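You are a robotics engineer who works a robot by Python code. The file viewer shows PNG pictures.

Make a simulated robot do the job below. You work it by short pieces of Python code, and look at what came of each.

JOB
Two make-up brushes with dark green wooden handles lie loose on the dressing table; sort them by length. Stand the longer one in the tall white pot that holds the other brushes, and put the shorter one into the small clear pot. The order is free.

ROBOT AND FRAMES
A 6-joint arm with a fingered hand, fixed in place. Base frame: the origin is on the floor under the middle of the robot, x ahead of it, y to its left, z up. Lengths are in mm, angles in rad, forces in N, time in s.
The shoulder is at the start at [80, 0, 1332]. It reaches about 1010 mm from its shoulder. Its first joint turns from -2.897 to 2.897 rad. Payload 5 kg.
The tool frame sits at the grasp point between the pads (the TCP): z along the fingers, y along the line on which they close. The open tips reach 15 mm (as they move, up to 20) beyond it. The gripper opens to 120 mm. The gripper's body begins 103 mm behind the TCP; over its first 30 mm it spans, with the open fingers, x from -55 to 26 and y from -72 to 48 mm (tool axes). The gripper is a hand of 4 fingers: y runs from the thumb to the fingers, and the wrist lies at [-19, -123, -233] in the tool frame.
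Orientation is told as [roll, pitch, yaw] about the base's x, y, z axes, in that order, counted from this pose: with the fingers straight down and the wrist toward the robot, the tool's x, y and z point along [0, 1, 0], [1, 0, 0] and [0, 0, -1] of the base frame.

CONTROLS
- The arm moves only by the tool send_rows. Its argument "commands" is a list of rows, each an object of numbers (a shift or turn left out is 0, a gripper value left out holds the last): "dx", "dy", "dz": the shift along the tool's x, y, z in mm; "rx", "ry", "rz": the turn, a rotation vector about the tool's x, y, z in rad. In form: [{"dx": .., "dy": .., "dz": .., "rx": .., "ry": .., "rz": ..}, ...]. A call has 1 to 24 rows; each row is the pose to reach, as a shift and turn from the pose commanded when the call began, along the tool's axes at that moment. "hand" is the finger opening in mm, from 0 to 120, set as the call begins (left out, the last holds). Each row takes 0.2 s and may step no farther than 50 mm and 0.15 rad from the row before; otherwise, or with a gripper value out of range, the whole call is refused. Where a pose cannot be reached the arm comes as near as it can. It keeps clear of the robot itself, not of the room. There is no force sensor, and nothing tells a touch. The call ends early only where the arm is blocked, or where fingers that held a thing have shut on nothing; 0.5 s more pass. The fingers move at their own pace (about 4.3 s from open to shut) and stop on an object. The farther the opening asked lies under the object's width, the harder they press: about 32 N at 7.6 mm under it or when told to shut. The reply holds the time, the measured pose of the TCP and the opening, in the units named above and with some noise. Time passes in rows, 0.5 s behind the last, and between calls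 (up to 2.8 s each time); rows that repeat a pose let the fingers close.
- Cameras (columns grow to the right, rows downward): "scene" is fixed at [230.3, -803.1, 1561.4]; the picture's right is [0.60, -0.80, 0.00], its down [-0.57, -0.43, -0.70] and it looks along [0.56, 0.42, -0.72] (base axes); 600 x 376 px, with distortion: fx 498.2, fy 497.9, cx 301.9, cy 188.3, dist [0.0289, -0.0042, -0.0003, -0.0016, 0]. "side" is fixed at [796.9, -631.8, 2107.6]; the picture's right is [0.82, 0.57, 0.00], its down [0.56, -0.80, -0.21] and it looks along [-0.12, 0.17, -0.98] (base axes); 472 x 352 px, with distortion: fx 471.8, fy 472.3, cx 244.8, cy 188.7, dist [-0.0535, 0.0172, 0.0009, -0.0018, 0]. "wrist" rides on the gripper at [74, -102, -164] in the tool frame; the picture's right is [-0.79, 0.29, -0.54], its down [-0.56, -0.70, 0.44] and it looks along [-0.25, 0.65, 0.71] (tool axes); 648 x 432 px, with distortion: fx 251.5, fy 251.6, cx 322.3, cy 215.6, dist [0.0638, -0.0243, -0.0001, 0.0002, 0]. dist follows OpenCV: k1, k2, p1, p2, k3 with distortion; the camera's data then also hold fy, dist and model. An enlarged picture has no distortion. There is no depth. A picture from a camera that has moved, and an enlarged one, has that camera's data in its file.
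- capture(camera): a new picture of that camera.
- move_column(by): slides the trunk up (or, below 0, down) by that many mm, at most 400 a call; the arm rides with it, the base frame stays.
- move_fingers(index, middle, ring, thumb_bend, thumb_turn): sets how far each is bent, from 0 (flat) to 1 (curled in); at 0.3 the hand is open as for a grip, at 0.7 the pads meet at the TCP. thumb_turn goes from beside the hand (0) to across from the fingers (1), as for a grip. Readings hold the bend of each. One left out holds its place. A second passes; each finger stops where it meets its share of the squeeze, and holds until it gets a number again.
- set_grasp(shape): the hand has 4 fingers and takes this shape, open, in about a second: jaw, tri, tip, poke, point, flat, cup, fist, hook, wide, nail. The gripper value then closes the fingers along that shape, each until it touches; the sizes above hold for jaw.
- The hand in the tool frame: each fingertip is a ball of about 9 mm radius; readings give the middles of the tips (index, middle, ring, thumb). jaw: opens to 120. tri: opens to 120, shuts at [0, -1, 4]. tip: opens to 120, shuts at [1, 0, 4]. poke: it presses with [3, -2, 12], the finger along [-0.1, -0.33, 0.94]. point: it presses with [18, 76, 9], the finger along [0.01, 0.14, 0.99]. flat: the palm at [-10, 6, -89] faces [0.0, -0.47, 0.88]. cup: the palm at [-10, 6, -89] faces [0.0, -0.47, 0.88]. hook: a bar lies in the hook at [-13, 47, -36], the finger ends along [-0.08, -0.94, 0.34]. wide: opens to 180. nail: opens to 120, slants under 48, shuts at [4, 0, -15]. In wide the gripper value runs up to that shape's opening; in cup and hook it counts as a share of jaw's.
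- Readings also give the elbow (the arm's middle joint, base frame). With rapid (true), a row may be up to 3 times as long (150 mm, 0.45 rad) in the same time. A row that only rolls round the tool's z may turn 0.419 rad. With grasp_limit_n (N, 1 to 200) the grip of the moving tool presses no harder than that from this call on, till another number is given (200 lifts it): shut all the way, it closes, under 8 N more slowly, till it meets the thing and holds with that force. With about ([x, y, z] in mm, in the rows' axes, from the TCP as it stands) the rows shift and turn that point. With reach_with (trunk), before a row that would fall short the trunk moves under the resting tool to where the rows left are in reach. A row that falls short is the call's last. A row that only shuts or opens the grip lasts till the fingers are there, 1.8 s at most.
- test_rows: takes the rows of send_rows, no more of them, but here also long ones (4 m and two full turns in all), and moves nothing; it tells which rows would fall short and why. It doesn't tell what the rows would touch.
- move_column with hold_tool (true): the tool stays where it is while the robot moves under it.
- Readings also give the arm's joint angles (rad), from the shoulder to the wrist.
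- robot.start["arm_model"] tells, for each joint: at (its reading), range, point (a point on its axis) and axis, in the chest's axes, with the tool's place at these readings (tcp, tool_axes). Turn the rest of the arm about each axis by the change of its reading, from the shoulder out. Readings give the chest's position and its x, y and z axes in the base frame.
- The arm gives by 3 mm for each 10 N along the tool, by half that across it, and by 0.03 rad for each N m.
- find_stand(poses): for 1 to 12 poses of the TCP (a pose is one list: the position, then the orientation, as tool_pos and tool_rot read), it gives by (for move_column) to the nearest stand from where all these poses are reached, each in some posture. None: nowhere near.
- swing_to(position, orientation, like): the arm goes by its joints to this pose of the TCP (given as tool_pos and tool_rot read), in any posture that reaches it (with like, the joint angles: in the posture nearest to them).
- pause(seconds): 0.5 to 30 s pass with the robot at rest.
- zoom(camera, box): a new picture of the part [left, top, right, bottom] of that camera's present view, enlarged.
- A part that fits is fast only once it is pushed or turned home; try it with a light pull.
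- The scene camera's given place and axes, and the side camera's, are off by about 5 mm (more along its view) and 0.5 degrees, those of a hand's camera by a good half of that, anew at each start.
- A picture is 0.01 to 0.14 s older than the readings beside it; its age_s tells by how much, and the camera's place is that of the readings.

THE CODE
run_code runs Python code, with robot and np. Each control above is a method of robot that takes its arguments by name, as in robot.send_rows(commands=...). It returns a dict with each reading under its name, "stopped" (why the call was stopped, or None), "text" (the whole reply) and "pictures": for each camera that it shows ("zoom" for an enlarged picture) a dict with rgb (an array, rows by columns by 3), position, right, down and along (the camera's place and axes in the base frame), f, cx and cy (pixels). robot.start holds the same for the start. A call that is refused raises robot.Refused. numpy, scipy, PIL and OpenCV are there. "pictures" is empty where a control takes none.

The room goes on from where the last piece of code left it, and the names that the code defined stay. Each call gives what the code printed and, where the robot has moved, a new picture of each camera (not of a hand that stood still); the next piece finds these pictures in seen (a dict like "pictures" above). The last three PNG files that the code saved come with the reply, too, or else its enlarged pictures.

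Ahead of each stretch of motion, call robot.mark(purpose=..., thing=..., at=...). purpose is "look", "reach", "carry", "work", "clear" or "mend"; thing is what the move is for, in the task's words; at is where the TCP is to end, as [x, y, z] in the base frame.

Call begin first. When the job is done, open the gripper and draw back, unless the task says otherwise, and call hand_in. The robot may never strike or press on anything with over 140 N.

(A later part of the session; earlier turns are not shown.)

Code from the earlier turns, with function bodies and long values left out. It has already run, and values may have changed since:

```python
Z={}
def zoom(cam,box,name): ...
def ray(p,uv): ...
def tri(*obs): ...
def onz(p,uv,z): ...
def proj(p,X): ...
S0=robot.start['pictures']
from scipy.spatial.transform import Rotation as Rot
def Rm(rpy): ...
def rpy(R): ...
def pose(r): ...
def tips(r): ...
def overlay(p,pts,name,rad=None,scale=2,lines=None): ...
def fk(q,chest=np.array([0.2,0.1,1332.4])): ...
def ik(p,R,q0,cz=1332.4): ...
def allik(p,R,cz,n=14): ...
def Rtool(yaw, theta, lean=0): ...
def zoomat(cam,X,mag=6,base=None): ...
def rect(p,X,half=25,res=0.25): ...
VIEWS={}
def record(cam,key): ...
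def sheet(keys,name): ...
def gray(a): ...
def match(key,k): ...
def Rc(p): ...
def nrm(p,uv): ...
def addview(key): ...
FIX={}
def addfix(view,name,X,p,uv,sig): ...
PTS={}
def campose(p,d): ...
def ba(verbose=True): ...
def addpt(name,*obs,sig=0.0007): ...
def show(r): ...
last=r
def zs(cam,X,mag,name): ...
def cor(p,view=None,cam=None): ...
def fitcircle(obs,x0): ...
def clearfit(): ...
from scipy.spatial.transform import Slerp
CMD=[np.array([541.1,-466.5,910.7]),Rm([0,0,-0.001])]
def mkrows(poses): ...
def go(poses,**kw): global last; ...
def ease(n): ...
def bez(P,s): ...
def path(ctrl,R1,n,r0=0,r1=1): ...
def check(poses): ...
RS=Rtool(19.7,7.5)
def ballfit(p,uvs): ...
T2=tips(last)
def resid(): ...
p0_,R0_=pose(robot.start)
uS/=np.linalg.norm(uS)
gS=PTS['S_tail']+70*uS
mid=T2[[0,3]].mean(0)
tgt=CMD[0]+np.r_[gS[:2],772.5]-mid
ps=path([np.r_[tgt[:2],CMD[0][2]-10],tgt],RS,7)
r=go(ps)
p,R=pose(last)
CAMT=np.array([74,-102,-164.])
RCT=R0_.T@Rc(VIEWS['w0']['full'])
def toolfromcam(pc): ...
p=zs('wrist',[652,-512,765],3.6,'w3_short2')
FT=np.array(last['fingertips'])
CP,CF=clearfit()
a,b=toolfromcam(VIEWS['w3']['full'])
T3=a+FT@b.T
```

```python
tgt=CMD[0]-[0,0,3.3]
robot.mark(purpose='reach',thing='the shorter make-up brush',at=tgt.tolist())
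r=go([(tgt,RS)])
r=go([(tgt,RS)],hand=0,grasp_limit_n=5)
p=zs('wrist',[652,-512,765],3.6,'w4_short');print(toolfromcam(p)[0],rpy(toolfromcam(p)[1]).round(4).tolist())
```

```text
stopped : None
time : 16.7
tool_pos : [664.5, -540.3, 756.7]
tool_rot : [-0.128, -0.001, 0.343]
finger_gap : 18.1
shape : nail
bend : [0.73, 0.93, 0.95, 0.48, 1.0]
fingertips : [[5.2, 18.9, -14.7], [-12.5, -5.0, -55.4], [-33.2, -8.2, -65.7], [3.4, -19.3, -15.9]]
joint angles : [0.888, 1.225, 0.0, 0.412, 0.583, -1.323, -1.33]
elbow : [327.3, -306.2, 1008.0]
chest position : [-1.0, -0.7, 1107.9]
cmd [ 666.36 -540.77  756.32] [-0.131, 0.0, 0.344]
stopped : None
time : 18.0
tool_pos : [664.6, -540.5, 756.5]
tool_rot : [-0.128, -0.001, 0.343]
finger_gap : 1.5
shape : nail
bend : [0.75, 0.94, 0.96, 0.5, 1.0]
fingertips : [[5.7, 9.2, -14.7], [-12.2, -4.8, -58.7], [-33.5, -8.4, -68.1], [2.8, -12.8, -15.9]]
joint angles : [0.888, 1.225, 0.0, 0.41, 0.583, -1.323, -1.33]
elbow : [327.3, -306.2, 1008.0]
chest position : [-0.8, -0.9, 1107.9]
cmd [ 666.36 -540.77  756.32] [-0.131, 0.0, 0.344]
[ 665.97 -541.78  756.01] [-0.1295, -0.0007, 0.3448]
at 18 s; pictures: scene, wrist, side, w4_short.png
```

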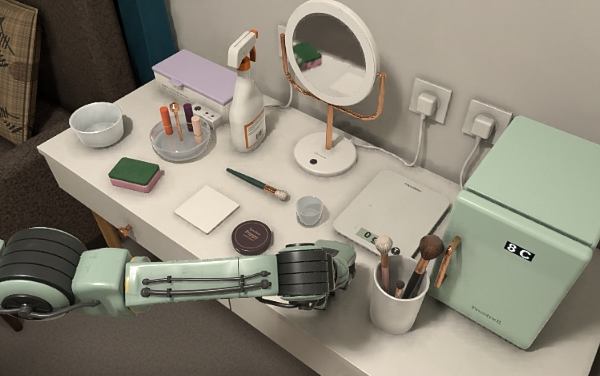

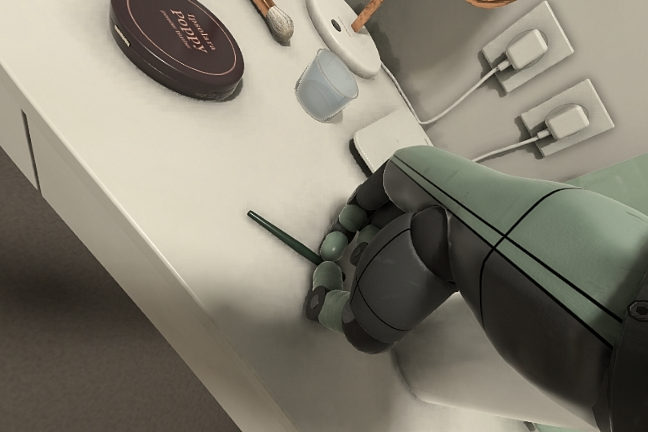

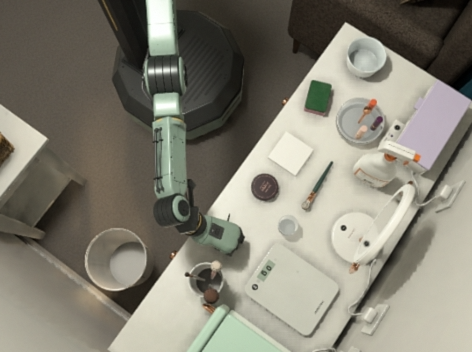

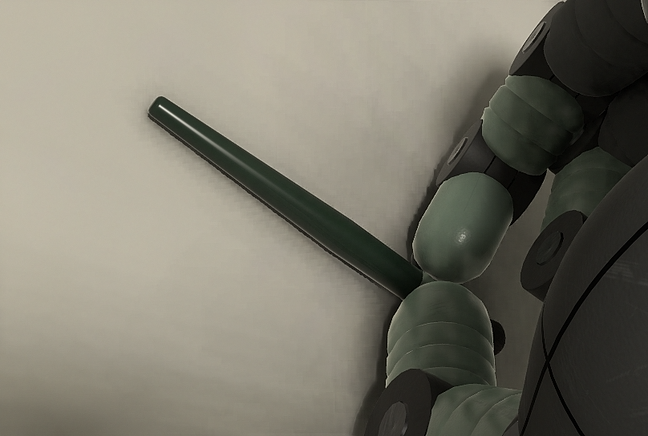

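```python
robot.mark(purpose='carry',thing='the shorter make-up brush',at=[812,-440,805])
p0=CMD[0].copy()
r=go([(p0+[0,0,8*k],RS) for k in range(1,6)])
pc=robot.capture(camera='wrist')['pictures']['wrist'];a,b=toolfromcam(pc)
p=zs('wrist',a+b@[30,0,-10],3.6,'w5_short');print(a)
zs('scene',a+b@[30,0,-10],5,'s5_short');zs('side',a+b@[30,0,-10],5,'i5_short')
```

```text
stopped : None
time : 19.3
tool_pos : [666.0, -542.3, 795.8]
tool_rot : [-0.13, -0.001, 0.343]
finger_gap : 1.2
shape : nail
bend : [0.75, 0.99, 1.0, 0.5, 1.0]
fingertips : [[5.7, 9.2, -14.7], [-12.2, -3.3, -67.1], [-32.8, -6.8, -75.2], [2.8, -12.8, -15.9]]
joint angles : [0.888, 1.23, 0.0, 0.513, 0.571, -1.412, -1.271]
elbow : [333.6, -308.6, 1006.8]
chest position : [-1.0, -0.7, 1107.9]
cmd [ 666.36 -540.77  796.32] [-0.131, 0.0, 0.344]
[ 665.45 -543.17  795.4 ]
at 19 s; pictures: scene, wrist, side, w5_short.png, s5_short.png, i5_short.png
```

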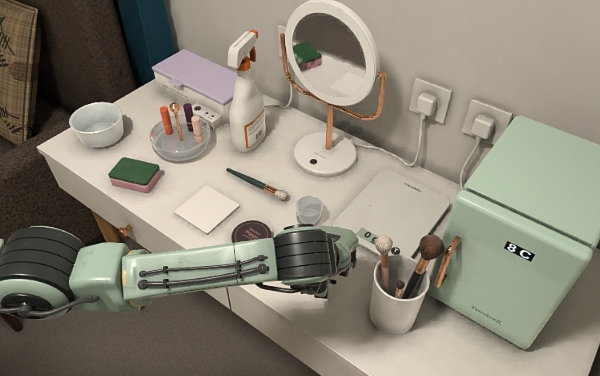

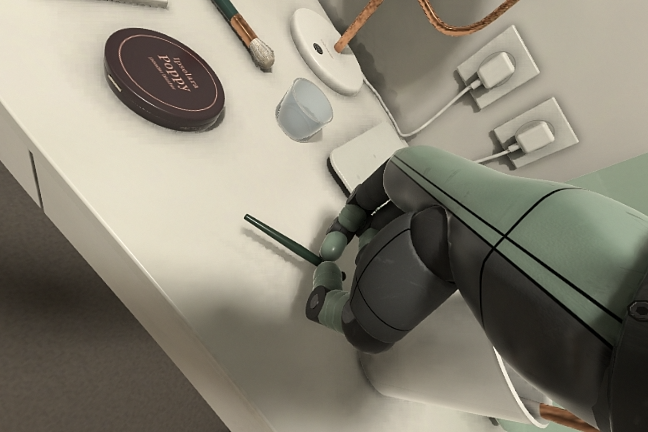

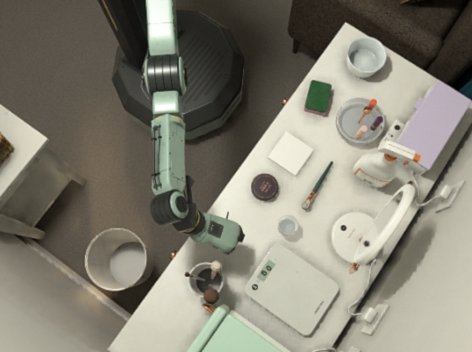

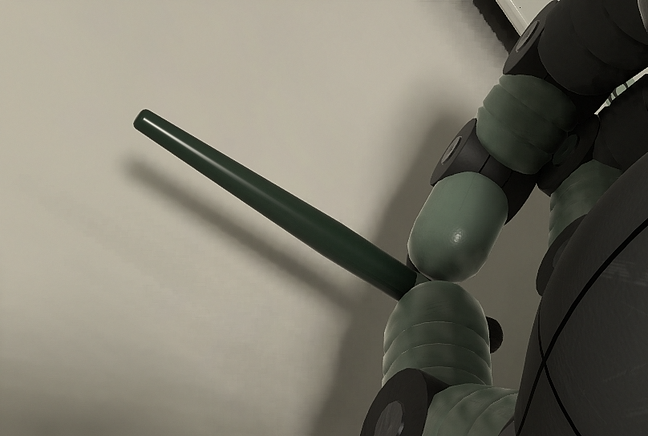

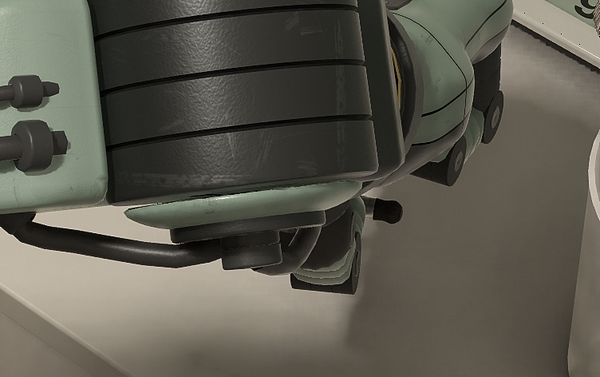

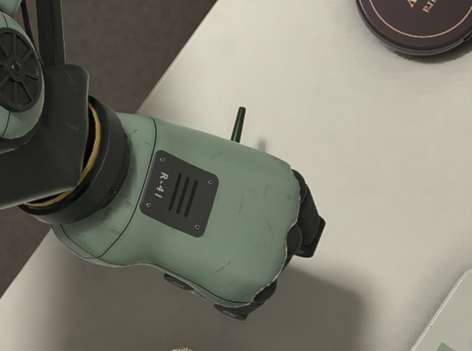

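```python
tl,e1=tri((cor('w5_short',cam='wrist'),(138,117)),(cor('i5_short',cam='side'),(242.5,107)))
tp,e2=tri((cor('w5_short',cam='wrist'),(501,341)),(cor('s5_short',cam='scene'),(403,214)))
print(tl,e1,tp,e2,np.linalg.norm(tl-tp))
tlT=b.T@(tl-a);tpT=b.T@(tp-a);print(tlT,tpT)
TABLE=760.5
def placeS(yaw,ang,off,h):
    # brush rises at ang deg; its tail end stands off mm from the pot's middle (toward the tail side), h over the table
    u=(tlT-tpT)/np.linalg.norm(tlT-tpT)
    th=ang-np.degrees(np.arctan2(u[2],u[0]))
    R=Rtool(yaw,th);d=R@u;hd=d[:2]/np.linalg.norm(d[:2])
    tail=np.r_[CP[:2]+hd*off,TABLE+h]
    return tail-R@tlT,R
for yaw in [0,10,20,35]:
    P,R=placeS(yaw,48,17,5);print(yaw,end=' ');check([(P,R)])
    print('   corners',[(P+R@np.array(c)).round().tolist() for c in [(29,-72,-103),(29,48,-103),(-60,48,-103),(29,-80,-155),(14,60,-50),(14,-55,-30)]])
print('spray',tri((cor(S0['scene'],cam='scene'),(243,38)),(cor(S0['side'],cam='side'),(402,150))))
print('mirror knob L',tri((cor(S0['scene'],cam='scene'),(283,37)),(cor(S0['wrist'],'w0'),(246,24))))
print('mirror knob R',tri((cor(S0['scene'],cam='scene'),(383,75)),(cor(S0['wrist'],'w0'),(343,109))))
```

```text
[ 633.91 -473.12  799.67] [0.48 0.48] [ 669.38 -558.    806.17] [0.45 0.45] 92.21995208909796
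[ 75.35  -6.01 -14.33] [-16.58  -1.3   -8.66]
0 [ 798. -448.  816.] step 162 0.84 [ 0.44  0.85  0.    1.15 -0.38 -1.02 -0.73] 0.0 el [ 380. -140.  869.] wr [ 675. -278.  976.] cam [ 696. -273.  860.]
   corners [[726.0, -349.0, 857.0], [846.0, -349.0, 857.0], [846.0, -405.0, 927.0], [718.0, -309.0, 889.0], [858.0, -400.0, 836.0], [743.0, -416.0, 823.0]]
10 [ 805. -446.  816.] step 169 0.79 [ 0.48  0.83  0.    1.2  -0.15 -0.99 -0.97] 0.0 el [ 368. -151.  861.] wr [ 654. -300.  976.] cam [ 674. -292.  860.]
   corners [[717.0, -362.0, 857.0], [835.0, -341.0, 857.0], [845.0, -395.0, 927.0], [702.0, -323.0, 889.0], [856.0, -389.0, 836.0], [745.0, -424.0, 823.0]]
20 [ 811. -444.  816.] step 176 0.77 [ 0.53  0.82  0.    1.21  0.08 -0.98 -1.2 ] 0.0 el [ 360. -164.  859.] wr [ 638. -326.  976.] cam [ 656. -315.  860.]
   corners [[710.0, -376.0, 857.0], [823.0, -335.0, 857.0], [842.0, -387.0, 927.0], [689.0, -340.0, 889.0], [852.0, -378.0, 836.0], [749.0, -432.0, 823.0]]
35 [ 820. -438.  816.] step 186 0.81 [ 0.6   0.85  0.    1.16  0.41 -1.03 -1.55] 0.0 el [ 354. -186.  868.] wr [ 622. -369.  976.] cam [ 637. -353.  860.]
   corners [[705.0, -398.0, 857.0], [803.0, -329.0, 857.0], [835.0, -375.0, 927.0], [675.0, -369.0, 889.0], [842.0, -364.0, 836.0], [757.0, -443.0, 823.0]]
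spray (array([ 917.76, -138.19, 1030.78]), array([0.05, 0.05]))
mirror knob L (array([ 976.  , -198.1 , 1028.29]), array([0.34, 0.34]))
mirror knob R (array([ 980.12, -438.56, 1028.32]), array([0.1, 0.1]))
at 19 s; pictures: none, as the robot has not moved
```

```python
def pathpt(ptT,ctrl,R1,n,r0=0,r1=1):
    sl=Slerp([0,1],Rot.from_matrix([CMD[1],R1]));s0=CMD[0]+CMD[1]@ptT;out=[]
    for s in ease(n):
        R=sl(np.clip((s-r0)/(r1-r0),0,1)).as_matrix();out.append((bez([s0]+list(ctrl),s)-R@ptT,R))
    return out
P,RC=placeS(20,48,6,50);tail=P+RC@tlT;t0=CMD[0]+CMD[1]@tlT
ps=pathpt(tlT,[t0+[10,15,35],tail+[-25,-15,28],tail],RC,14,0,0.95)
check(ps);print(np.array([p+R@tlT for p,R in ps]).round())
t=robot.test_rows(commands=mkrows(ps));print(t['text'])
if t['text'].startswith('every'):
    robot.mark(purpose='carry',thing='the shorter make-up brush',at=placeS(20,44,18.5,5.5)[0].tolist())
    r=go(ps)
    pc=robot.capture(camera='wrist')['pictures']['wrist'];a,b=toolfromcam(pc);print(a)
    X=np.r_[CP[:2],815]+[5,-15,0]
    zs('wrist',X,2.4,'w6');zs('scene',X,5,'s6');zs('side',X,5,'i6')
```

```text
[ 667. -540.  798.] step 2 0.01 [ 0.88  1.22  0.    0.55  0.56 -1.42 -1.26] 0.0 el [ 330. -305. 1003.] wr [ 546. -569. 1032.] cam [ 538. -484.  950.]
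[ 669. -538.  804.] step 6 0.03 [ 0.88  1.18  0.    0.65  0.55 -1.45 -1.24] 0.0 el [ 330. -300.  988.] wr [ 546. -561. 1037.] cam [ 539. -478.  953.]
[ 673. -535.  813.] step 11 0.05 [ 0.86  1.13  0.    0.77  0.53 -1.47 -1.22] 0.0 el [ 330. -293.  971.] wr [ 547. -547. 1045.] cam [ 541. -468.  957.]
[ 682. -530.  824.] step 15 0.06 [ 0.84  1.09  0.    0.88  0.5  -1.47 -1.2 ] 0.0 el [ 333. -283.  956.] wr [ 551. -528. 1053.] cam [ 547. -454.  961.]
[ 697. -522.  836.] step 20 0.08 [ 0.81  1.06  0.    0.97  0.46 -1.46 -1.19] 0.0 el [ 338. -271.  943.] wr [ 559. -504. 1061.] cam [ 558. -437.  963.]
[ 715. -513.  847.] step 24 0.09 [ 0.77  1.03  0.    1.05  0.41 -1.42 -1.19] 0.0 el [ 345. -257.  933.] wr [ 571. -477. 1065.] cam [ 573. -418.  963.]
[ 737. -502.  855.] step 26 0.09 [ 0.72  1.01  0.    1.1   0.35 -1.37 -1.19] 0.0 el [ 353. -242.  924.] wr [ 587. -448. 1066.] cam [ 591. -398.  959.]
[ 759. -490.  862.] step 26 0.09 [ 0.68  0.99  0.    1.14  0.28 -1.3  -1.19] 0.0 el [ 361. -225.  915.] wr [ 603. -419. 1062.] cam [ 610. -378.  951.]
[ 779. -479.  865.] step 23 0.09 [ 0.63  0.96  0.    1.17  0.22 -1.23 -1.2 ] 0.0 el [ 367. -210.  907.] wr [ 617. -392. 1054.] cam [ 628. -361.  941.]
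[ 795. -469.  866.] step 18 0.08 [ 0.59  0.94  0.    1.19  0.17 -1.17 -1.2 ] 0.0 el [ 371. -196.  898.] wr [ 627. -369. 1045.] cam [ 641. -346.  930.]
[ 805. -462.  866.] step 13 0.06 [ 0.57  0.91  0.    1.2   0.12 -1.11 -1.21] 0.0 el [ 372. -185.  890.] wr [ 634. -351. 1034.] cam [ 651. -335.  918.]
[ 812. -456.  865.] step 8 0.05 [ 0.55  0.89  0.    1.22  0.09 -1.07 -1.21] 0.0 el [ 372. -177.  883.] wr [ 638. -338. 1025.] cam [ 656. -327.  909.]
[ 815. -454.  862.] step 5 0.00 [ 0.54  0.89  0.    1.21  0.08 -1.05 -1.21] 0.0 el [ 373. -176.  883.] wr [ 641. -337. 1022.] cam [ 660. -325.  906.]
[ 816. -454.  861.] step 2 0.00 [ 0.54  0.89  0.    1.2   0.08 -1.05 -1.21] 0.0 el [ 373. -175.  883.] wr [ 642. -336. 1021.] cam [ 661. -325.  905.]
[[ 635. -470.  802.]
 [ 637. -468.  806.]
 [ 642. -465.  811.]
 [ 651. -460.  817.]
 [ 665. -453.  823.]
 [ 685. -445.  827.]
 [ 707. -436.  829.]
 [ 730. -427.  829.]
 [ 751. -419.  827.]
 [ 768. -412.  823.]
 [ 779. -407.  819.]
 [ 786. -404.  814.]
 [ 790. -402.  812.]
 [ 791. -401.  810.]]
every row is in reach
fingertips at the last pose, as now bent (base frame): [[819.0, -437.0, 864.0], [797.0, -413.0, 911.0], [796.0, -421.0, 932.0], [799.0, -445.0, 867.0]]
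stopped : None
time : 22.4
tool_pos : [814.7, -454.8, 859.7]
tool_rot : [-0.894, 0.002, 0.349]
finger_gap : 1.2
shape : nail
bend : [0.75, 0.99, 1.0, 0.5, 1.0]
fingertips : [[5.7, 9.2, -14.7], [-12.2, -3.3, -67.1], [-32.8, -6.8, -75.2], [2.8, -12.8, -15.9]]
joint angles : [0.539, 0.894, 0.0, 1.203, 0.086, -1.052, -1.208]
elbow : [373.3, -174.0, 883.7]
chest position : [-0.9, -0.6, 1107.9]
cmd [ 816.03 -453.82  860.58] [-0.899, 0.0, 0.349]
[ 816.4  -454.05  859.44]
at 22 s; pictures: scene, wrist, side, w6.png, s6.png, i6.png
```

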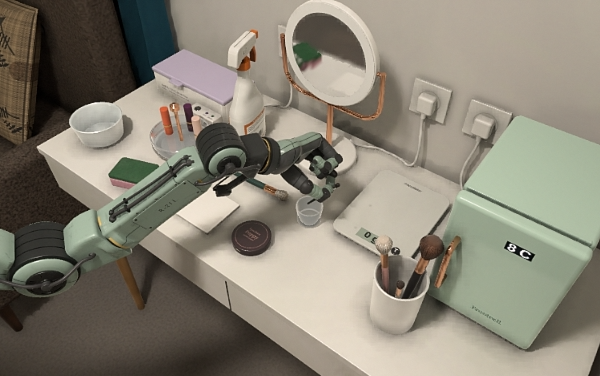

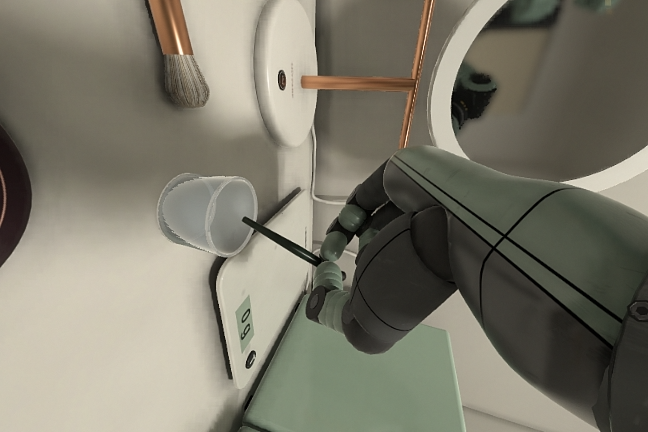

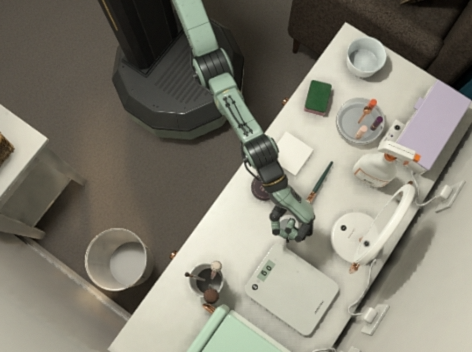

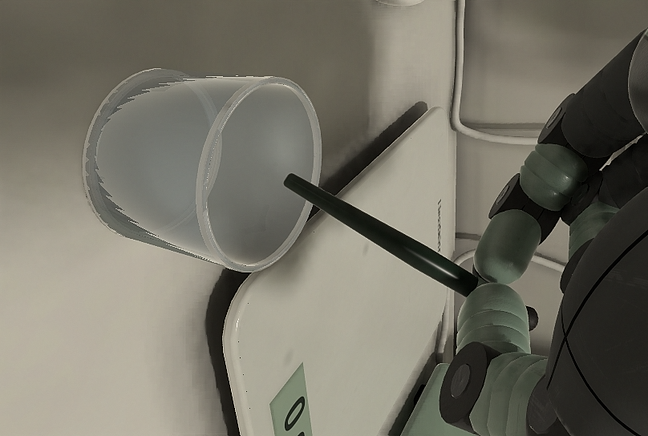

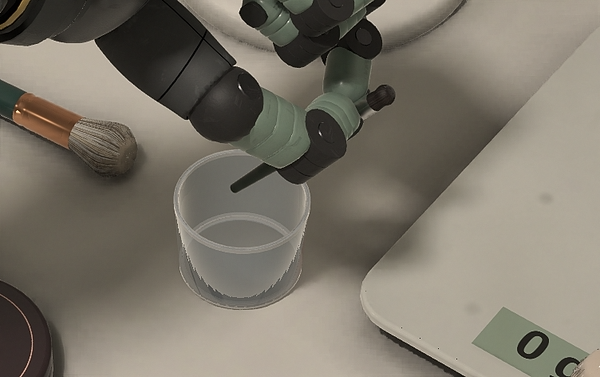

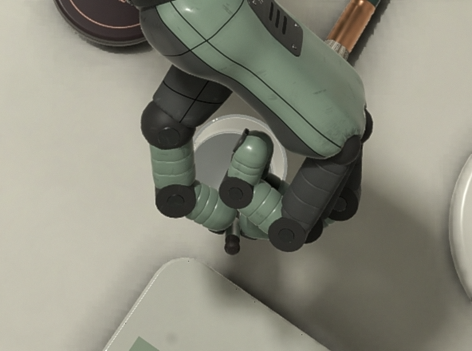

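```python
record('wrist','w6');addview('w6')
s=ba();CP,CF=clearfit()
w6=cor('w6','w6')
tl,e1=tri((w6,(286,179.5)),(cor('s6',cam='scene'),(232,189)))
tp,e2=tri((w6,(537,323)),(cor('s6',cam='scene'),(392,92)),(cor('i6',cam='side'),(232,250)))
print(tl,e1,tp,e2,np.linalg.norm(tl-tp));print(b.T@(tl-a),b.T@(tp-a),tlT,tpT)
def circ(c,r,z): return [[c[0]+r*np.cos(t),c[1]+r*np.sin(t),z] for t in np.linspace(0,2*np.pi,60)]
overlay(w6,[tl,tp],'o1.png',None,lines=[circ(CP,CP[3],CP[2]),circ(CP,CF[1],CF[0])])
zs('wrist',[802,-315,770],3,'w6_long')
zs('scene',[690,-330,905],3,'s6_cam')
```

```text
w6 io 0.86; w6 T 0.97; w6 disp 0.98; w6 west 0.95; w6 giv 0.94; 
cost 50.283337847313796 n 95
scene [ 2.78  0.6   0.1  -2.39  4.85 -2.38] [1.48 1.42 1.41 1.5  1.69 1.73]
side [ 0.49 -1.67 -3.1   3.77  2.45 -2.29] [3.42 3.49 2.   2.61 2.56 1.7 ]
wrist [-2.03 -2.25 -3.11 -3.89  0.21  0.25] [0.5  0.52 0.85 1.15 1.11 1.69]
L_f0 [ 799.09 -279.79  770.14] [1.72 0.76 1.56]
L_f1 [ 801.49 -310.08  770.62] [1.7  0.69 1.55]
L_tail [ 793.55 -168.83  765.66] [1.53 1.   1.47]
S_f0 [ 660.93 -531.67  765.82] [0.85 0.47 0.95]
S_tail [ 639.08 -469.94  762.8 ] [0.84 0.44 0.94]
S_tip [ 669.72 -556.21  766.83] [0.85 0.53 0.99]
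T [ 811.68 -599.51  781.68] [0.77 0.48 0.71]
disp [ 815.22 -535.33  778.77] [0.75 0.46 0.64]
giv [ 954.86 -317.67  775.5 ] [0.98 0.55 0.58]
io [ 926.74 -318.02  776.75] [0.93 0.53 0.57]
poppy [ 673.02 -349.29  778.35] [0.8  0.46 0.63]
west [ 990.54 -544.02  778.61] [0.93 0.57 0.66]
rim [ 792.58 -406.15  799.7    28.44] 1.0468888829974574
foot [760.99  26.  ] [ 0.29 -0.06 -0.11 -0.2  -0.46 -0.02  0.23 -0.84  0.28  0.51  0.37]
[ 788.71 -403.69  808.07] [0.06 0.06] [ 816.39 -458.36  877.07] [0.94 1.   0.4 ] 92.27625558757123
[ 75.59  -8.61 -12.39] [-16.3   -1.53  -7.84] [ 75.35  -6.01 -14.33] [-16.58  -1.3   -8.66]
at 22 s; pictures: o1.png, w6_long.png, s6_cam.png
```

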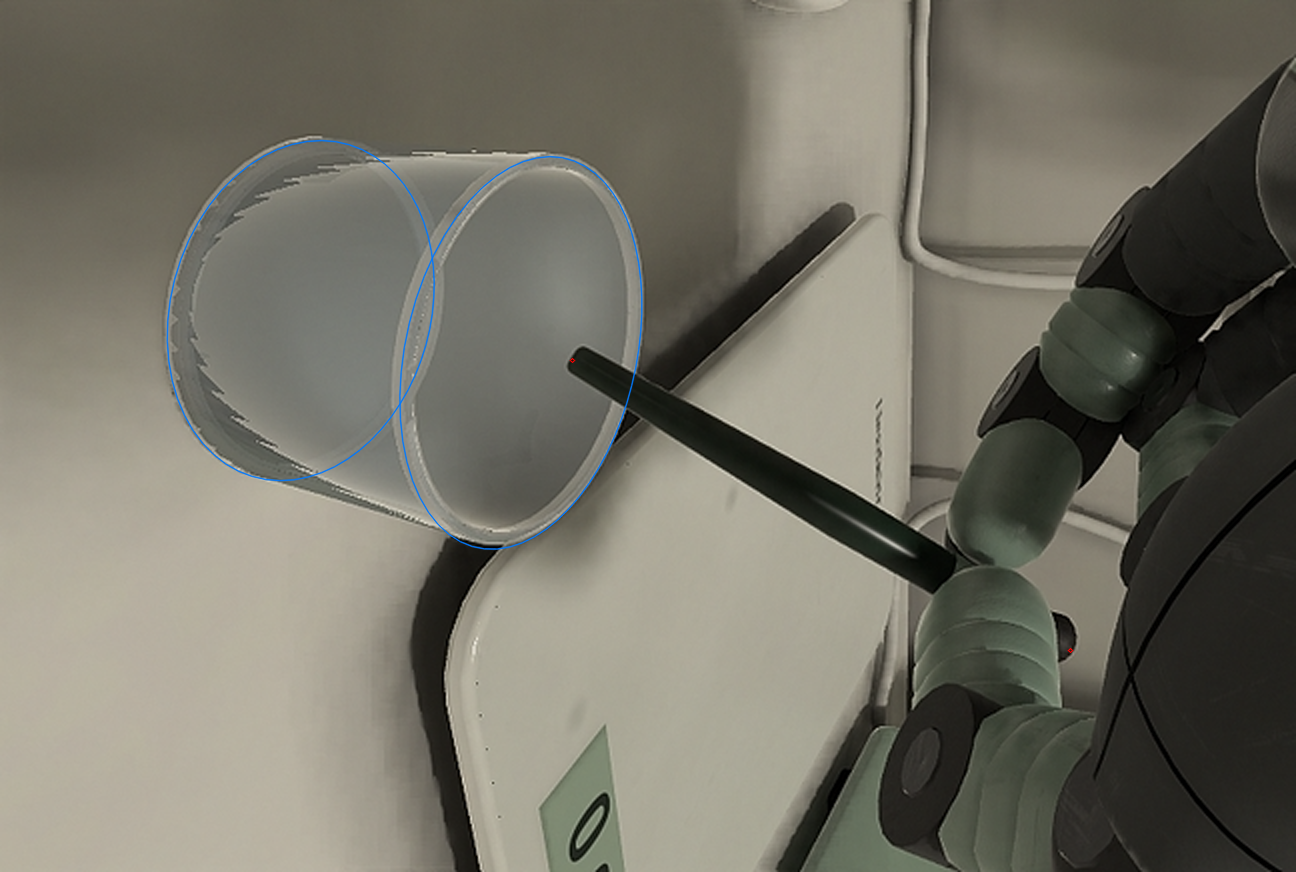

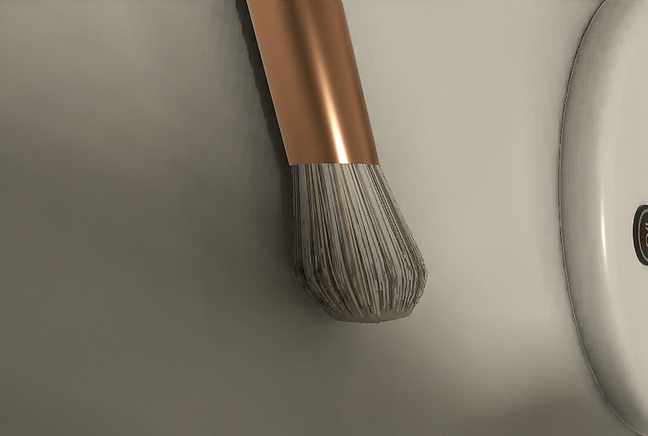

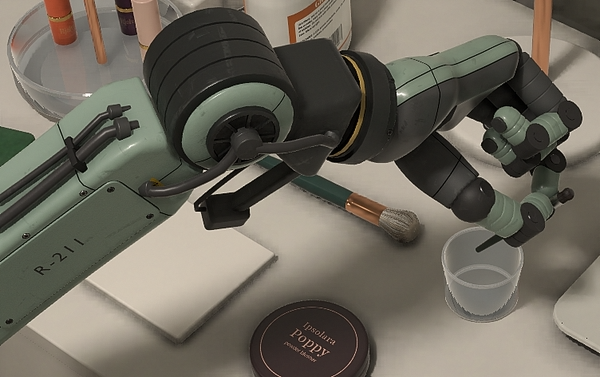

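```python
tlT=b.T@(tl-a);tpT=b.T@(tp-a);TABLE=761.0
CP[:2]+=[-0.5,0.4]
P,RC=placeS(19,43,18.5,6.2);tail=P+RC@tlT;t0=CMD[0]+CMD[1]@tlT
ps=pathpt(tlT,[(t0+tail)/2+[-1,3,2],tail],RC,9)
FT=np.array(last['fingertips'])
for p,R in ps:
    t=p+R@tlT;h=p+R@tpT;k=(CP[2]-t[2])/(h[2]-t[2]);x=t+k*(h-t)
    cl=[np.hypot(np.linalg.norm((p+R@f)[:2]-CP[:2])-27.3,(p+R@f)[2]-CP[2]) for f in FT[[0,3]]]
    print(t,'tail r %.1f'%np.linalg.norm(t[:2]-CP[:2]),'axis r at rim %.1f'%np.linalg.norm(x[:2]-CP[:2]),'tips to rim',np.round(cl,1))
robot.mark(purpose='carry',thing='the shorter make-up brush',at=P.tolist())
r=go(ps)
pc=robot.capture(camera='wrist')['pictures']['wrist'];a,b=toolfromcam(pc);print(a,a+b@tlT)
X=np.r_[CP[:2],792]+[3,-10,0]
zs('wrist',X,2.4,'w7');zs('scene',X,6,'s7');zs('side',X,5,'i7')
```

```text
[ 788.35 -402.85  807.96] tail r 4.7 axis r at rim 11.8 tips to rim [65.7 68.4]
[ 787.83 -401.15  804.62] tail r 6.3 axis r at rim 10.6 tips to rim [61.8 64.5]
[ 787.09 -398.72  799.38] tail r 8.6 axis r at rim 8.3 tips to rim [55.8 58.5]
[ 786.28 -396.02  792.76] tail r 11.3 axis r at rim 4.7 tips to rim [48.3 50.9]
[ 785.54 -393.51  785.48] tail r 13.9 axis r at rim 0.7 tips to rim [40.1 42.7]
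[ 784.95 -391.48  778.43] tail r 16.0 axis r at rim 5.9 tips to rim [32.3 34.8]
[ 784.55 -390.06  772.52] tail r 17.4 axis r at rim 11.2 tips to rim [25.8 28.3]
[ 784.33 -389.24  768.58] tail r 18.2 axis r at rim 15.1 tips to rim [21.5 23.9]
[ 784.26 -388.98  767.2 ] tail r 18.5 axis r at rim 16.5 tips to rim [20.  22.4]
stopped : None
time : 24.6
tool_pos : [811.9, -443.6, 813.1]
tool_rot : [-0.802, -0.001, 0.333]
finger_gap : 1.2
shape : nail
bend : [0.75, 0.99, 1.0, 0.5, 1.0]
fingertips : [[5.7, 9.2, -14.7], [-12.2, -3.3, -67.1], [-32.8, -6.8, -75.2], [2.8, -12.8, -15.9]]
joint angles : [0.541, 0.871, 0.0, 1.15, 0.108, -1.044, -1.159]
elbow : [366.8, -173.3, 875.0]
chest position : [-0.9, -0.6, 1107.9]
cmd [ 812.44 -444.37  812.79] [-0.8, 0.0, 0.332]
[ 812.02 -444.43  813.19] [ 783.89 -389.15  767.43]
at 25 s; pictures: scene, wrist, side, w7.png, s7.png, i7.png
```

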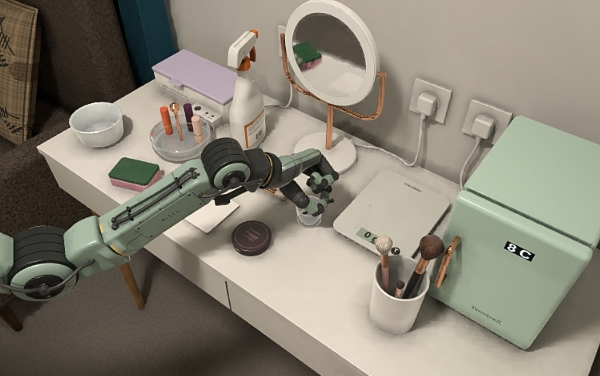

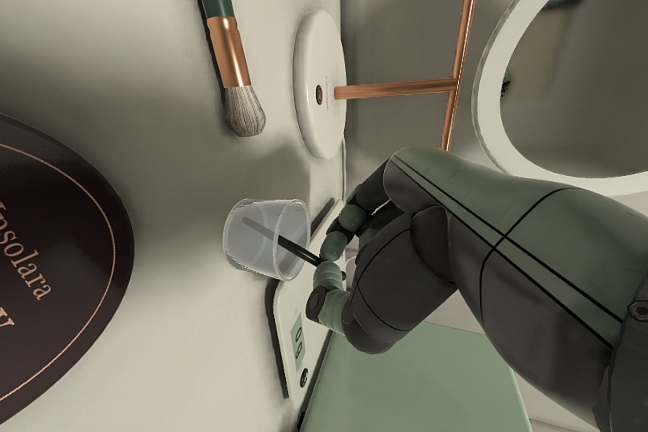

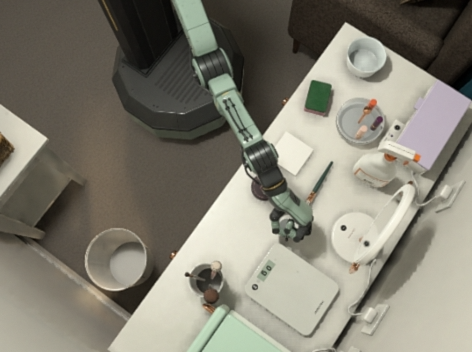

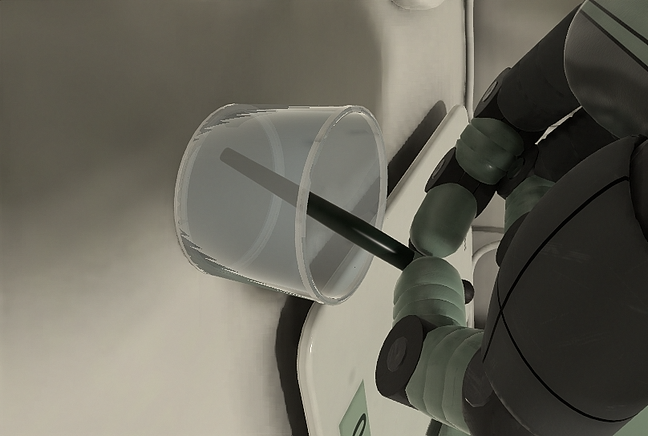

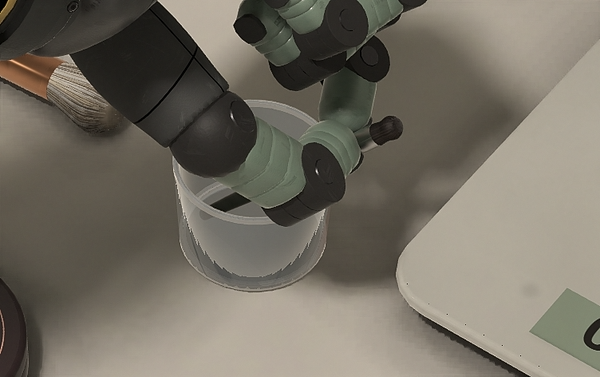

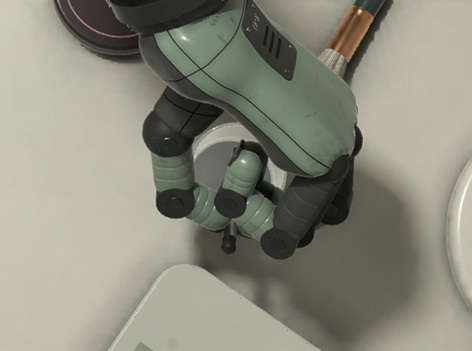

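```python
robot.mark(purpose='clear',thing='the shorter make-up brush',at=CMD[0].tolist())
r=go([(CMD[0].copy(),CMD[1])],hand=25)
zs('wrist',X,2.4,'w8');zs('scene',X,6,'s8');zs('wrist',[801,-300,770],2.5,'w8_long')
```

```text
stopped : None
time : 26.1
tool_pos : [811.9, -443.7, 813.2]
tool_rot : [-0.802, -0.001, 0.333]
finger_gap : 24.5
shape : nail
bend : [0.72, 0.93, 0.95, 0.48, 1.0]
fingertips : [[3.1, 21.8, -14.2], [-11.1, -3.8, -56.4], [-32.9, -9.1, -65.9], [2.7, -23.3, -15.3]]
joint angles : [0.541, 0.871, 0.0, 1.15, 0.108, -1.044, -1.159]
elbow : [366.8, -173.3, 875.0]
chest position : [-0.9, -0.7, 1107.9]
cmd [ 812.44 -444.37  812.79] [-0.8, 0.0, 0.332]
at 26 s; pictures: scene, wrist, side, w8.png, s8.png, w8_long.png
```

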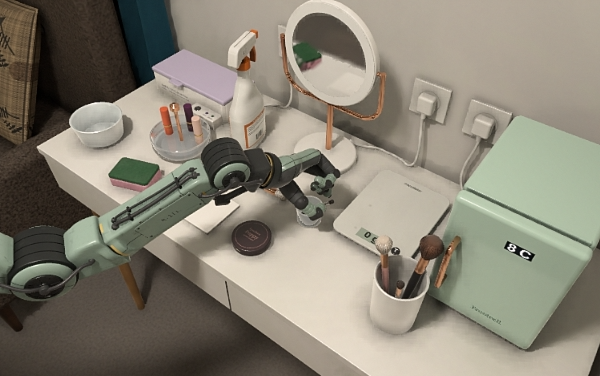

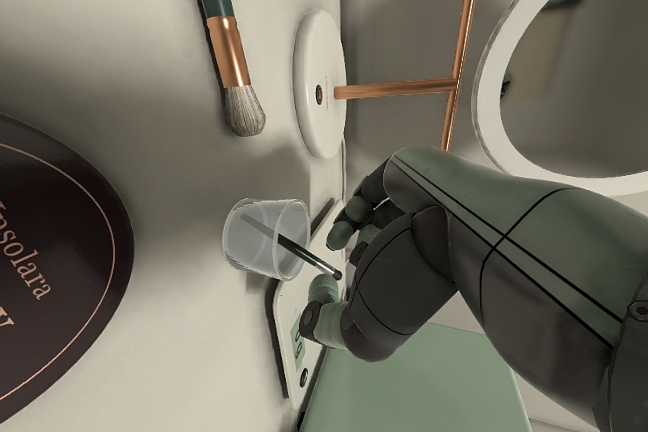

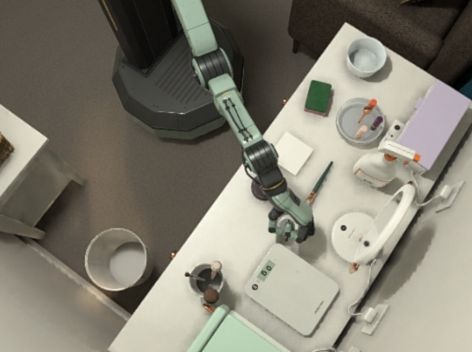

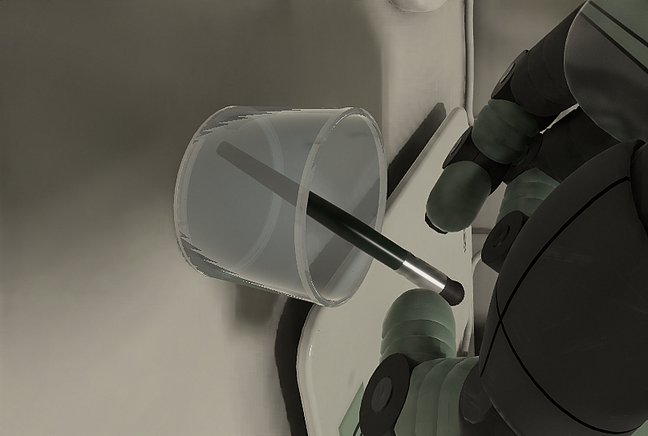

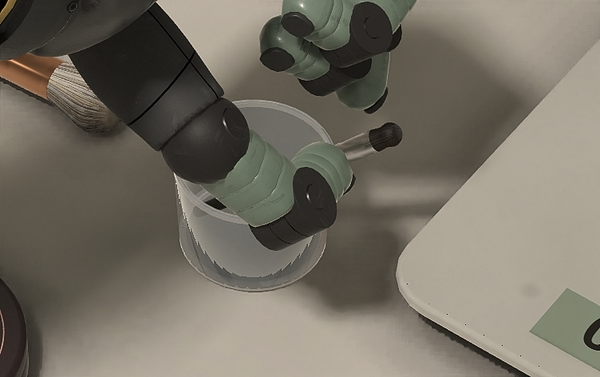

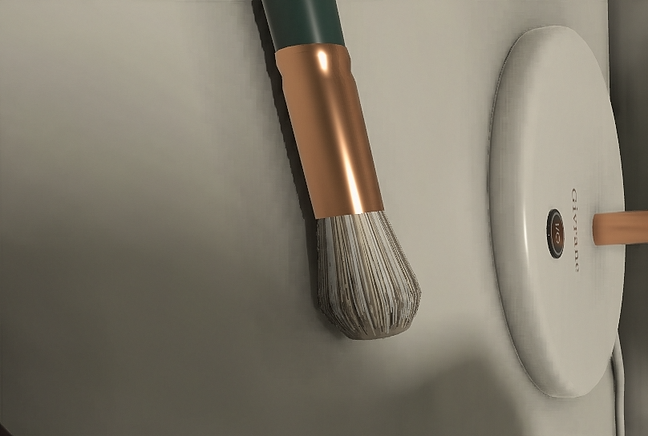

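```python
zs('scene',[698,-658,880],3.4,'s_pot');zs('side',[698,-658,880],6,'i_pot')
record('wrist','w8');addview('w8')
addpt('L_f0',('w8','w8_long',(311,49)),sig=0.002);addpt('L_f1',('w8','w8_long',(349.5,215)),sig=0.002)
s=ba()
zs('scene',[698,-658,880],3.4,'s_pot');zs('side',[698,-658,880],6,'i_pot')
```

```text
w8 T 0.95; w8 giv 0.94; 
cost 63.8486736257318 n 103
scene [ 3.07  0.74  0.76 -2.19  4.25 -2.95] [1.46 1.4  1.36 1.47 1.64 1.68]
side [ 0.41 -1.7  -1.75  3.9   2.39 -2.96] [3.42 3.49 1.93 2.61 2.56 1.62]
wrist [-2.12 -2.1  -3.06 -2.99  0.25 -0.1 ] [0.49 0.51 0.8  1.1  1.07 1.6 ]
L_f0 [ 798.83 -279.37  770.35] [1.58 0.63 1.21]
L_f1 [ 800.97 -310.11  771.01] [1.39 0.53 1.06]
L_tail [ 793.01 -168.97  766.1 ] [1.5  0.98 1.45]
S_f0 [ 660.81 -531.48  766.12] [0.83 0.46 0.9 ]
S_tail [ 638.96 -469.85  763.07] [0.82 0.42 0.88]
S_tip [ 669.6  -556.    767.16] [0.83 0.52 0.94]
T [ 811.35 -599.17  782.16] [0.74 0.45 0.64]
disp [ 814.87 -535.05  779.26] [0.72 0.44 0.59]
giv [ 954.13 -317.56  776.09] [0.92 0.5  0.51]
io [ 926.08 -317.93  777.28] [0.88 0.49 0.51]
poppy [ 672.8  -349.28  778.61] [0.77 0.44 0.58]
west [ 989.98 -543.6   779.14] [0.88 0.53 0.6 ]
at 26 s; pictures: s_pot.png, i_pot.png
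```

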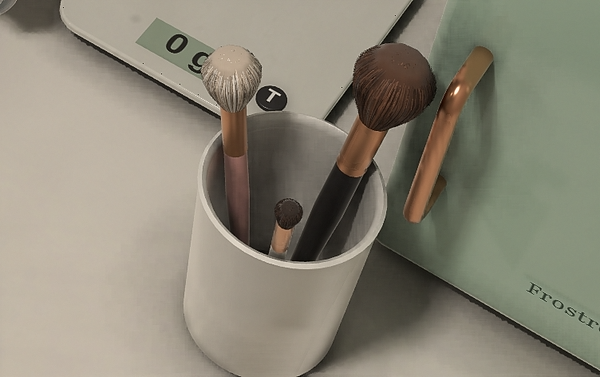

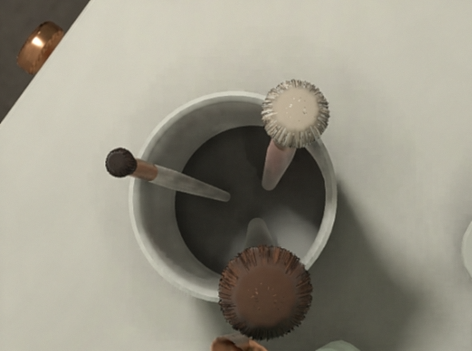

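```python
sp=cor('s_pot',cam='scene');ip=cor('i_pot',cam='side')
WP,e=fitcircle([(sp,[(197,180),(280,111),(388,198),(305,269),(220,231),(360,250)]),(ip,[(128,195),(233,91),(338,196),(160,271),(159,122),(205,298)])],[698,-659,877,45]);print('rim',WP,e)
FL,e=fitcircle([(ip,[(175,200),(250,125),(325,200),(197,253),(197,147)])],[698,-659,766,35]);print('floor (z free)',FL,e)
print('floor at 766',[np.linalg.norm(onz(ip,uv,766)[:2]-WP[:2]).round(1) for uv in [(175,200),(250,125),(325,200),(197,253),(197,147)]])
print('inner rim',[np.linalg.norm(onz(ip,uv,WP[2])[:2]-WP[:2]).round(1) for uv in [(135,195),(233,98),(331,196)]])
OB={}
for n,a_,b_,t_,rh,rs in [('pink',(232,73),(296,113),(268,186),14,6),('brown',(394,81),(266,291),(257,224),19.5,8),('small',(289,211),(121,162),(227,197),6.5,4)]:
    h,e=tri((sp,a_),(ip,b_));t=onz(ip,t_,769);OB[n]=(t,h,rs,rh)
    pol=lambda X:(np.linalg.norm(X[:2]-WP[:2]).round(1),np.degrees(np.arctan2(*(X[:2]-WP[:2])[::-1])).round())
    print(n,h,e,pol(h),t,pol(t))
print('fridge handle',tri((sp,(478,58)),(cor('si_short','si'),(215,333))))
print('table edge',onz(cor(S0['side'],'si'),(200,222),761),onz(cor(S0['side'],'si'),(345,24),761))
print('fridge top corner',tri((cor(S0['scene'],'sc'),(462,190)),(cor(S0['side'],'si'),(221,306))))
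uL=PTS['L_f1']-PTS['L_tail'];print(np.linalg.norm(uL),np.degrees(np.arctan2(uL[0],-uL[1])));uL/=np.linalg.norm(uL)
gL=PTS['L_tail']+129*uL;print(gL)
for th in [0,-10,-15,-20]:
    R=Rtool(3.3,th);P=np.r_[gL[:2],773]-R@np.array([3.5,0,-15.]);print('pick',th,end=' ');check([(P,R)])
    tT=R.T@(PTS['L_tail']-P)
    for yaw in [35,50]:
        R2=Rtool(yaw,th+100);d=np.array([np.cos(np.radians(141)),np.sin(np.radians(141))])
        P2=np.r_[WP[:2]+13*d,770]-R2@tT;print('   place',yaw,end=' ');check([(P2,R2)])
```

```text
rim [ 699.37 -658.98  879.55   44.92] 0.7681455569164157
floor (z free) [ 796.49 -630.51 2109.67    0.  ] 1.038398706015983e-06
floor at 766 [np.float64(36.2), np.float64(35.9), np.float64(34.7), np.float64(34.6), np.float64(36.7)]
inner rim [np.float64(42.4), np.float64(41.7), np.float64(42.4)]
pink [ 704.91 -615.69  928.04] [0.36 0.36] (np.float64(43.6), np.float64(83.0)) [ 701.59 -648.49  769.  ] (np.float64(10.7), np.float64(78.0))
brown [ 737.8  -680.98  939.34] [0.19 0.19] (np.float64(44.3), np.float64(-30.0)) [ 707.68 -665.69  769.  ] (np.float64(10.7), np.float64(-39.0))
small [ 656.62 -674.    924.17] [0.25 0.25] (np.float64(45.3), np.float64(-161.0)) [ 688.78 -663.73  769.  ] (np.float64(11.6), np.float64(-156.0))
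fridge handle (array([ 761.27, -705.76,  952.87]), array([2.69, 2.69]))
table edge [ 579.09 -538.78  761.  ] [580.28 243.92 761.  ]
fridge top corner (array([ 773.45, -685.78, 1040.21]), array([4.09, 4.09]))
141.45426300329532 3.2283222972251777
[ 800.27 -297.69  770.58]
pick 0 [ 800. -301.  758.] step 154 0.84 [ 0.5   0.95  0.    1.01  0.33 -1.39 -0.52] 0.0 el [ 389. -169.  901.] wr [ 679. -328.  991.] cam [ 694. -233.  922.]
   place 35 [ 681. -639.  902.] step 251 0.98 [ 0.96  0.72  0.    1.12  1.44 -0.65 -2.98] 0.0 el [ 251. -242.  827.] wr [ 446. -519.  881.] cam [ 512. -575.  800.]
   place 50 [ 678. -641.  902.] step 255 1.08 [ 1.04  0.82  0.    0.98  1.53 -0.96 -3.  ] 20.0 el [ 244. -279.  858.] wr [ 416. -572.  899.] cam [ 498. -624.  800.]
pick -10 [ 800. -299.  758.] step 156 1.01 [ 0.55  1.01  0.    0.84  0.48 -1.39 -0.52] 0.0 el [ 393. -190.  926.] wr [ 681. -365.  984.] cam [ 696. -260.  932.]
   place 35 [ 681. -639.  899.] step 250 0.82 [ 0.96  0.74  0.    1.19  1.13 -0.72 -2.58] 0.0 el [ 255. -248.  835.] wr [ 446. -519.  919.] cam [ 503. -563.  825.]
   place 50 [ 678. -642.  899.] step 254 0.93 [ 1.04  0.88  0.    0.92  1.42 -1.01 -2.87] 0.0 el [ 250. -293.  879.] wr [ 421. -586.  919.] cam [ 487. -615.  825.]
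pick -15 [ 800. -297.  758.] step 158 1.09 [ 0.57  1.06  0.    0.73  0.56 -1.38 -0.53] 0.0 el [ 395. -201.  942.] wr [ 682. -383.  978.] cam [ 697. -274.  935.]
   place 35 [ 681. -639.  898.] step 250 0.74 [ 0.96  0.77  0.    1.2   1.01 -0.78 -2.42] 0.0 el [ 259. -253.  841.] wr [ 448. -521.  938.] cam [ 500. -559.  839.]
   place 50 [ 678. -642.  898.] step 253 0.87 [ 1.04  0.9   0.    0.94  1.32 -1.04 -2.73] 0.0 el [ 253. -296.  885.] wr [ 423. -588.  938.] cam [ 483. -611.  839.]
pick -20 [ 800. -296.  758.] step 159 1.18 [ 0.59  1.11  0.    0.59  0.64 -1.36 -0.55] 0.0 el [ 398. -211.  962.] wr [ 683. -401.  970.] cam [ 698. -288.  937.]
   place 35 [ 681. -640.  897.] step 250 0.66 [ 0.96  0.79  0.    1.2   0.92 -0.85 -2.29] 0.0 el [ 263. -259.  850.] wr [ 451. -525.  956.] cam [ 498. -555.  852.]
   place 50 [ 679. -642.  897.] step 253 0.80 [ 1.04  0.93  0.    0.94  1.24 -1.08 -2.61] 0.0 el [ 256. -301.  894.] wr [ 426. -591.  956.] cam [ 479. -608.  852.]
at 26 s; pictures: none, as the robot has not moved
```

```python
a,b=toolfromcam(VIEWS['w8']['full']);X=a+b@[-10,0,-40]
zs('wrist',X,3,'w9');zs('scene',X,6,'s9');zs('side',X,6,'i9')
for n,c in [('w9','wrist'),('s9','scene'),('i9','side')]:
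    overlay(cor(n,cam=c),a+np.array(last['fingertips'])@b.T,n+'.png',9,scale=1.5)
```

```text
at 26 s; pictures: w9.png, s9.png, i9.png
```

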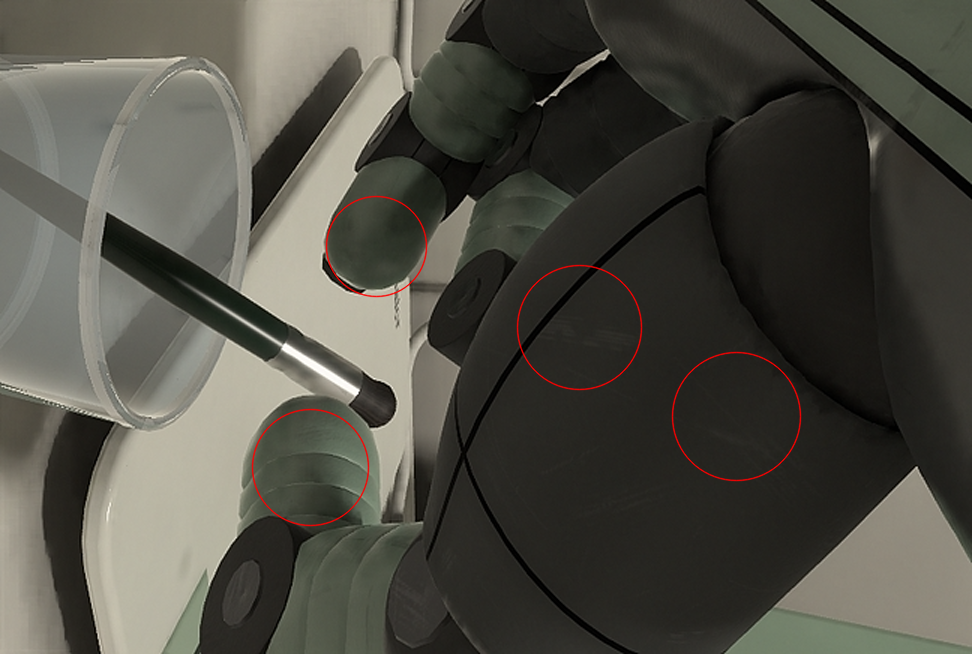

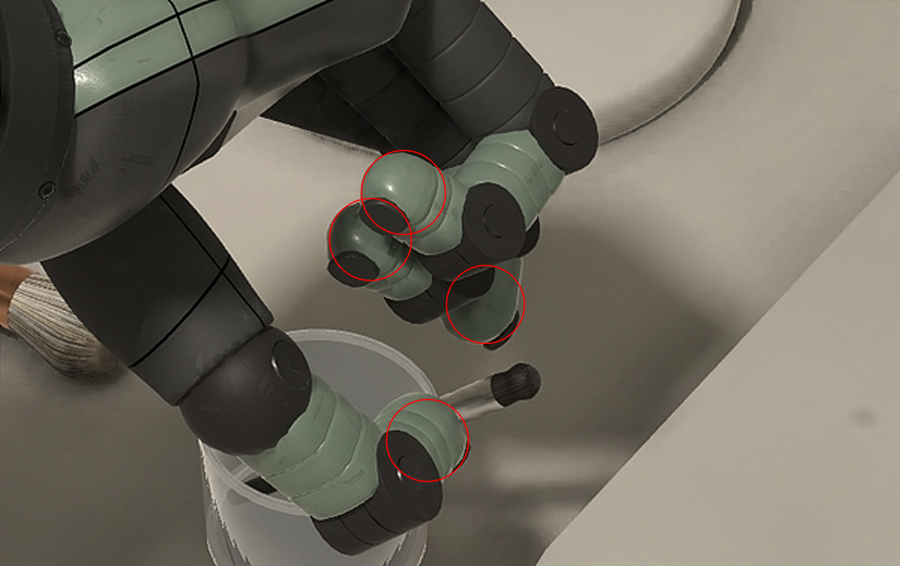

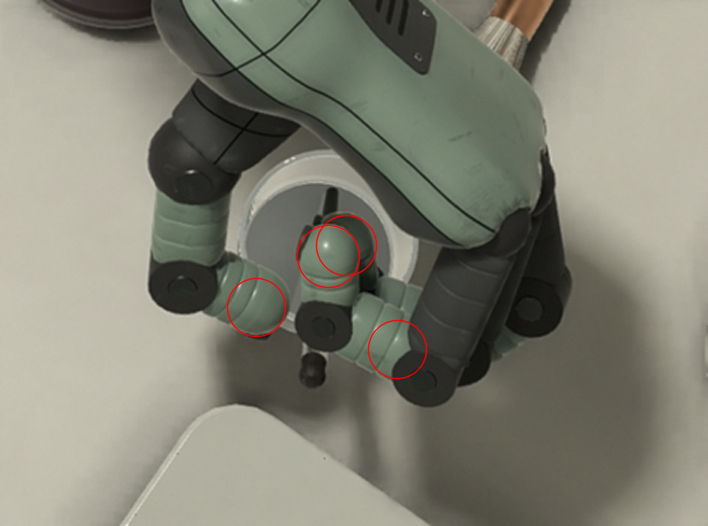

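```python
w9,s9,i9=cor('w9',cam='wrist'),cor('s9',cam='scene'),cor('i9',cam='side')
def tt(*o):
    X,e=tri(*[(p,np.array(uv)/1.5) for p,uv in o]);return (b.T@(X-a)).round(1),e.round(1)
print('ring DIP face',tt((s9,(497,220)),(i9,(323,326))))
print('ring PIP face',tt((s9,(568,126)),(i9,(423,381))))
print('thumb IP face',tt((s9,(412,469)),(i9,(181,288))))
print('thumb MCP face',tt((s9,(290,365)),(i9,(190,185))))
def onx(p,uv,x):
    o,d=ray(p,np.array(uv)/1.5);o=b.T@(o-a);d=b.T@d;return (o+d*(x-o[0])/d[0]).round(1)
for x in [0,-2,-4]: print('mid DIP +x face',onx(w9,(458,297),x),'mid PIP',onx(w9,(503,148),x))
print('mid DIP from scene',onx(s9,(415,295),-2),onx(s9,(440,283),-13))
print('index DIP',onx(w9,(380,128),15),'index PIP',onx(i9,(531,309),-4))
print('thumb IP +x face',onx(w9,(241,590),15))
print('nail',tt((w9,(338,280)),(s9,(500,340))))
```

```text
ring DIP face (array([-42.1,  -4.8, -47.2]), array([0.4, 0.4]))
ring PIP face (array([-47.5,  27.5, -42.3]), array([0.1, 0.1]))
thumb IP face (array([-11.9, -47.3, -24.9]), array([0., 0.]))
thumb MCP face (array([-15.8, -53.5, -64.9]), array([0.1, 0.1]))
mid DIP +x face [ -0.    1.  -40.6] mid PIP [  0.   31.9 -42.9]
mid DIP +x face [ -2.    3.7 -37.4] mid PIP [ -2.   35.4 -39.7]
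mid DIP +x face [ -4.    6.3 -34.2] mid PIP [ -4.   38.8 -36.5]
mid DIP from scene [ -2.    2.6 -35.1] [-13.   -0.5 -36.8]
index DIP [ 15.   35.9 -25.3] index PIP [ -4.   55.6 -47.4]
thumb IP +x face [ 15.  -51.7 -32.1]
nail (array([ 4. , 17.3, -6. ]), array([0.3, 0.3]))
at 26 s; pictures: none, as the robot has not moved
```

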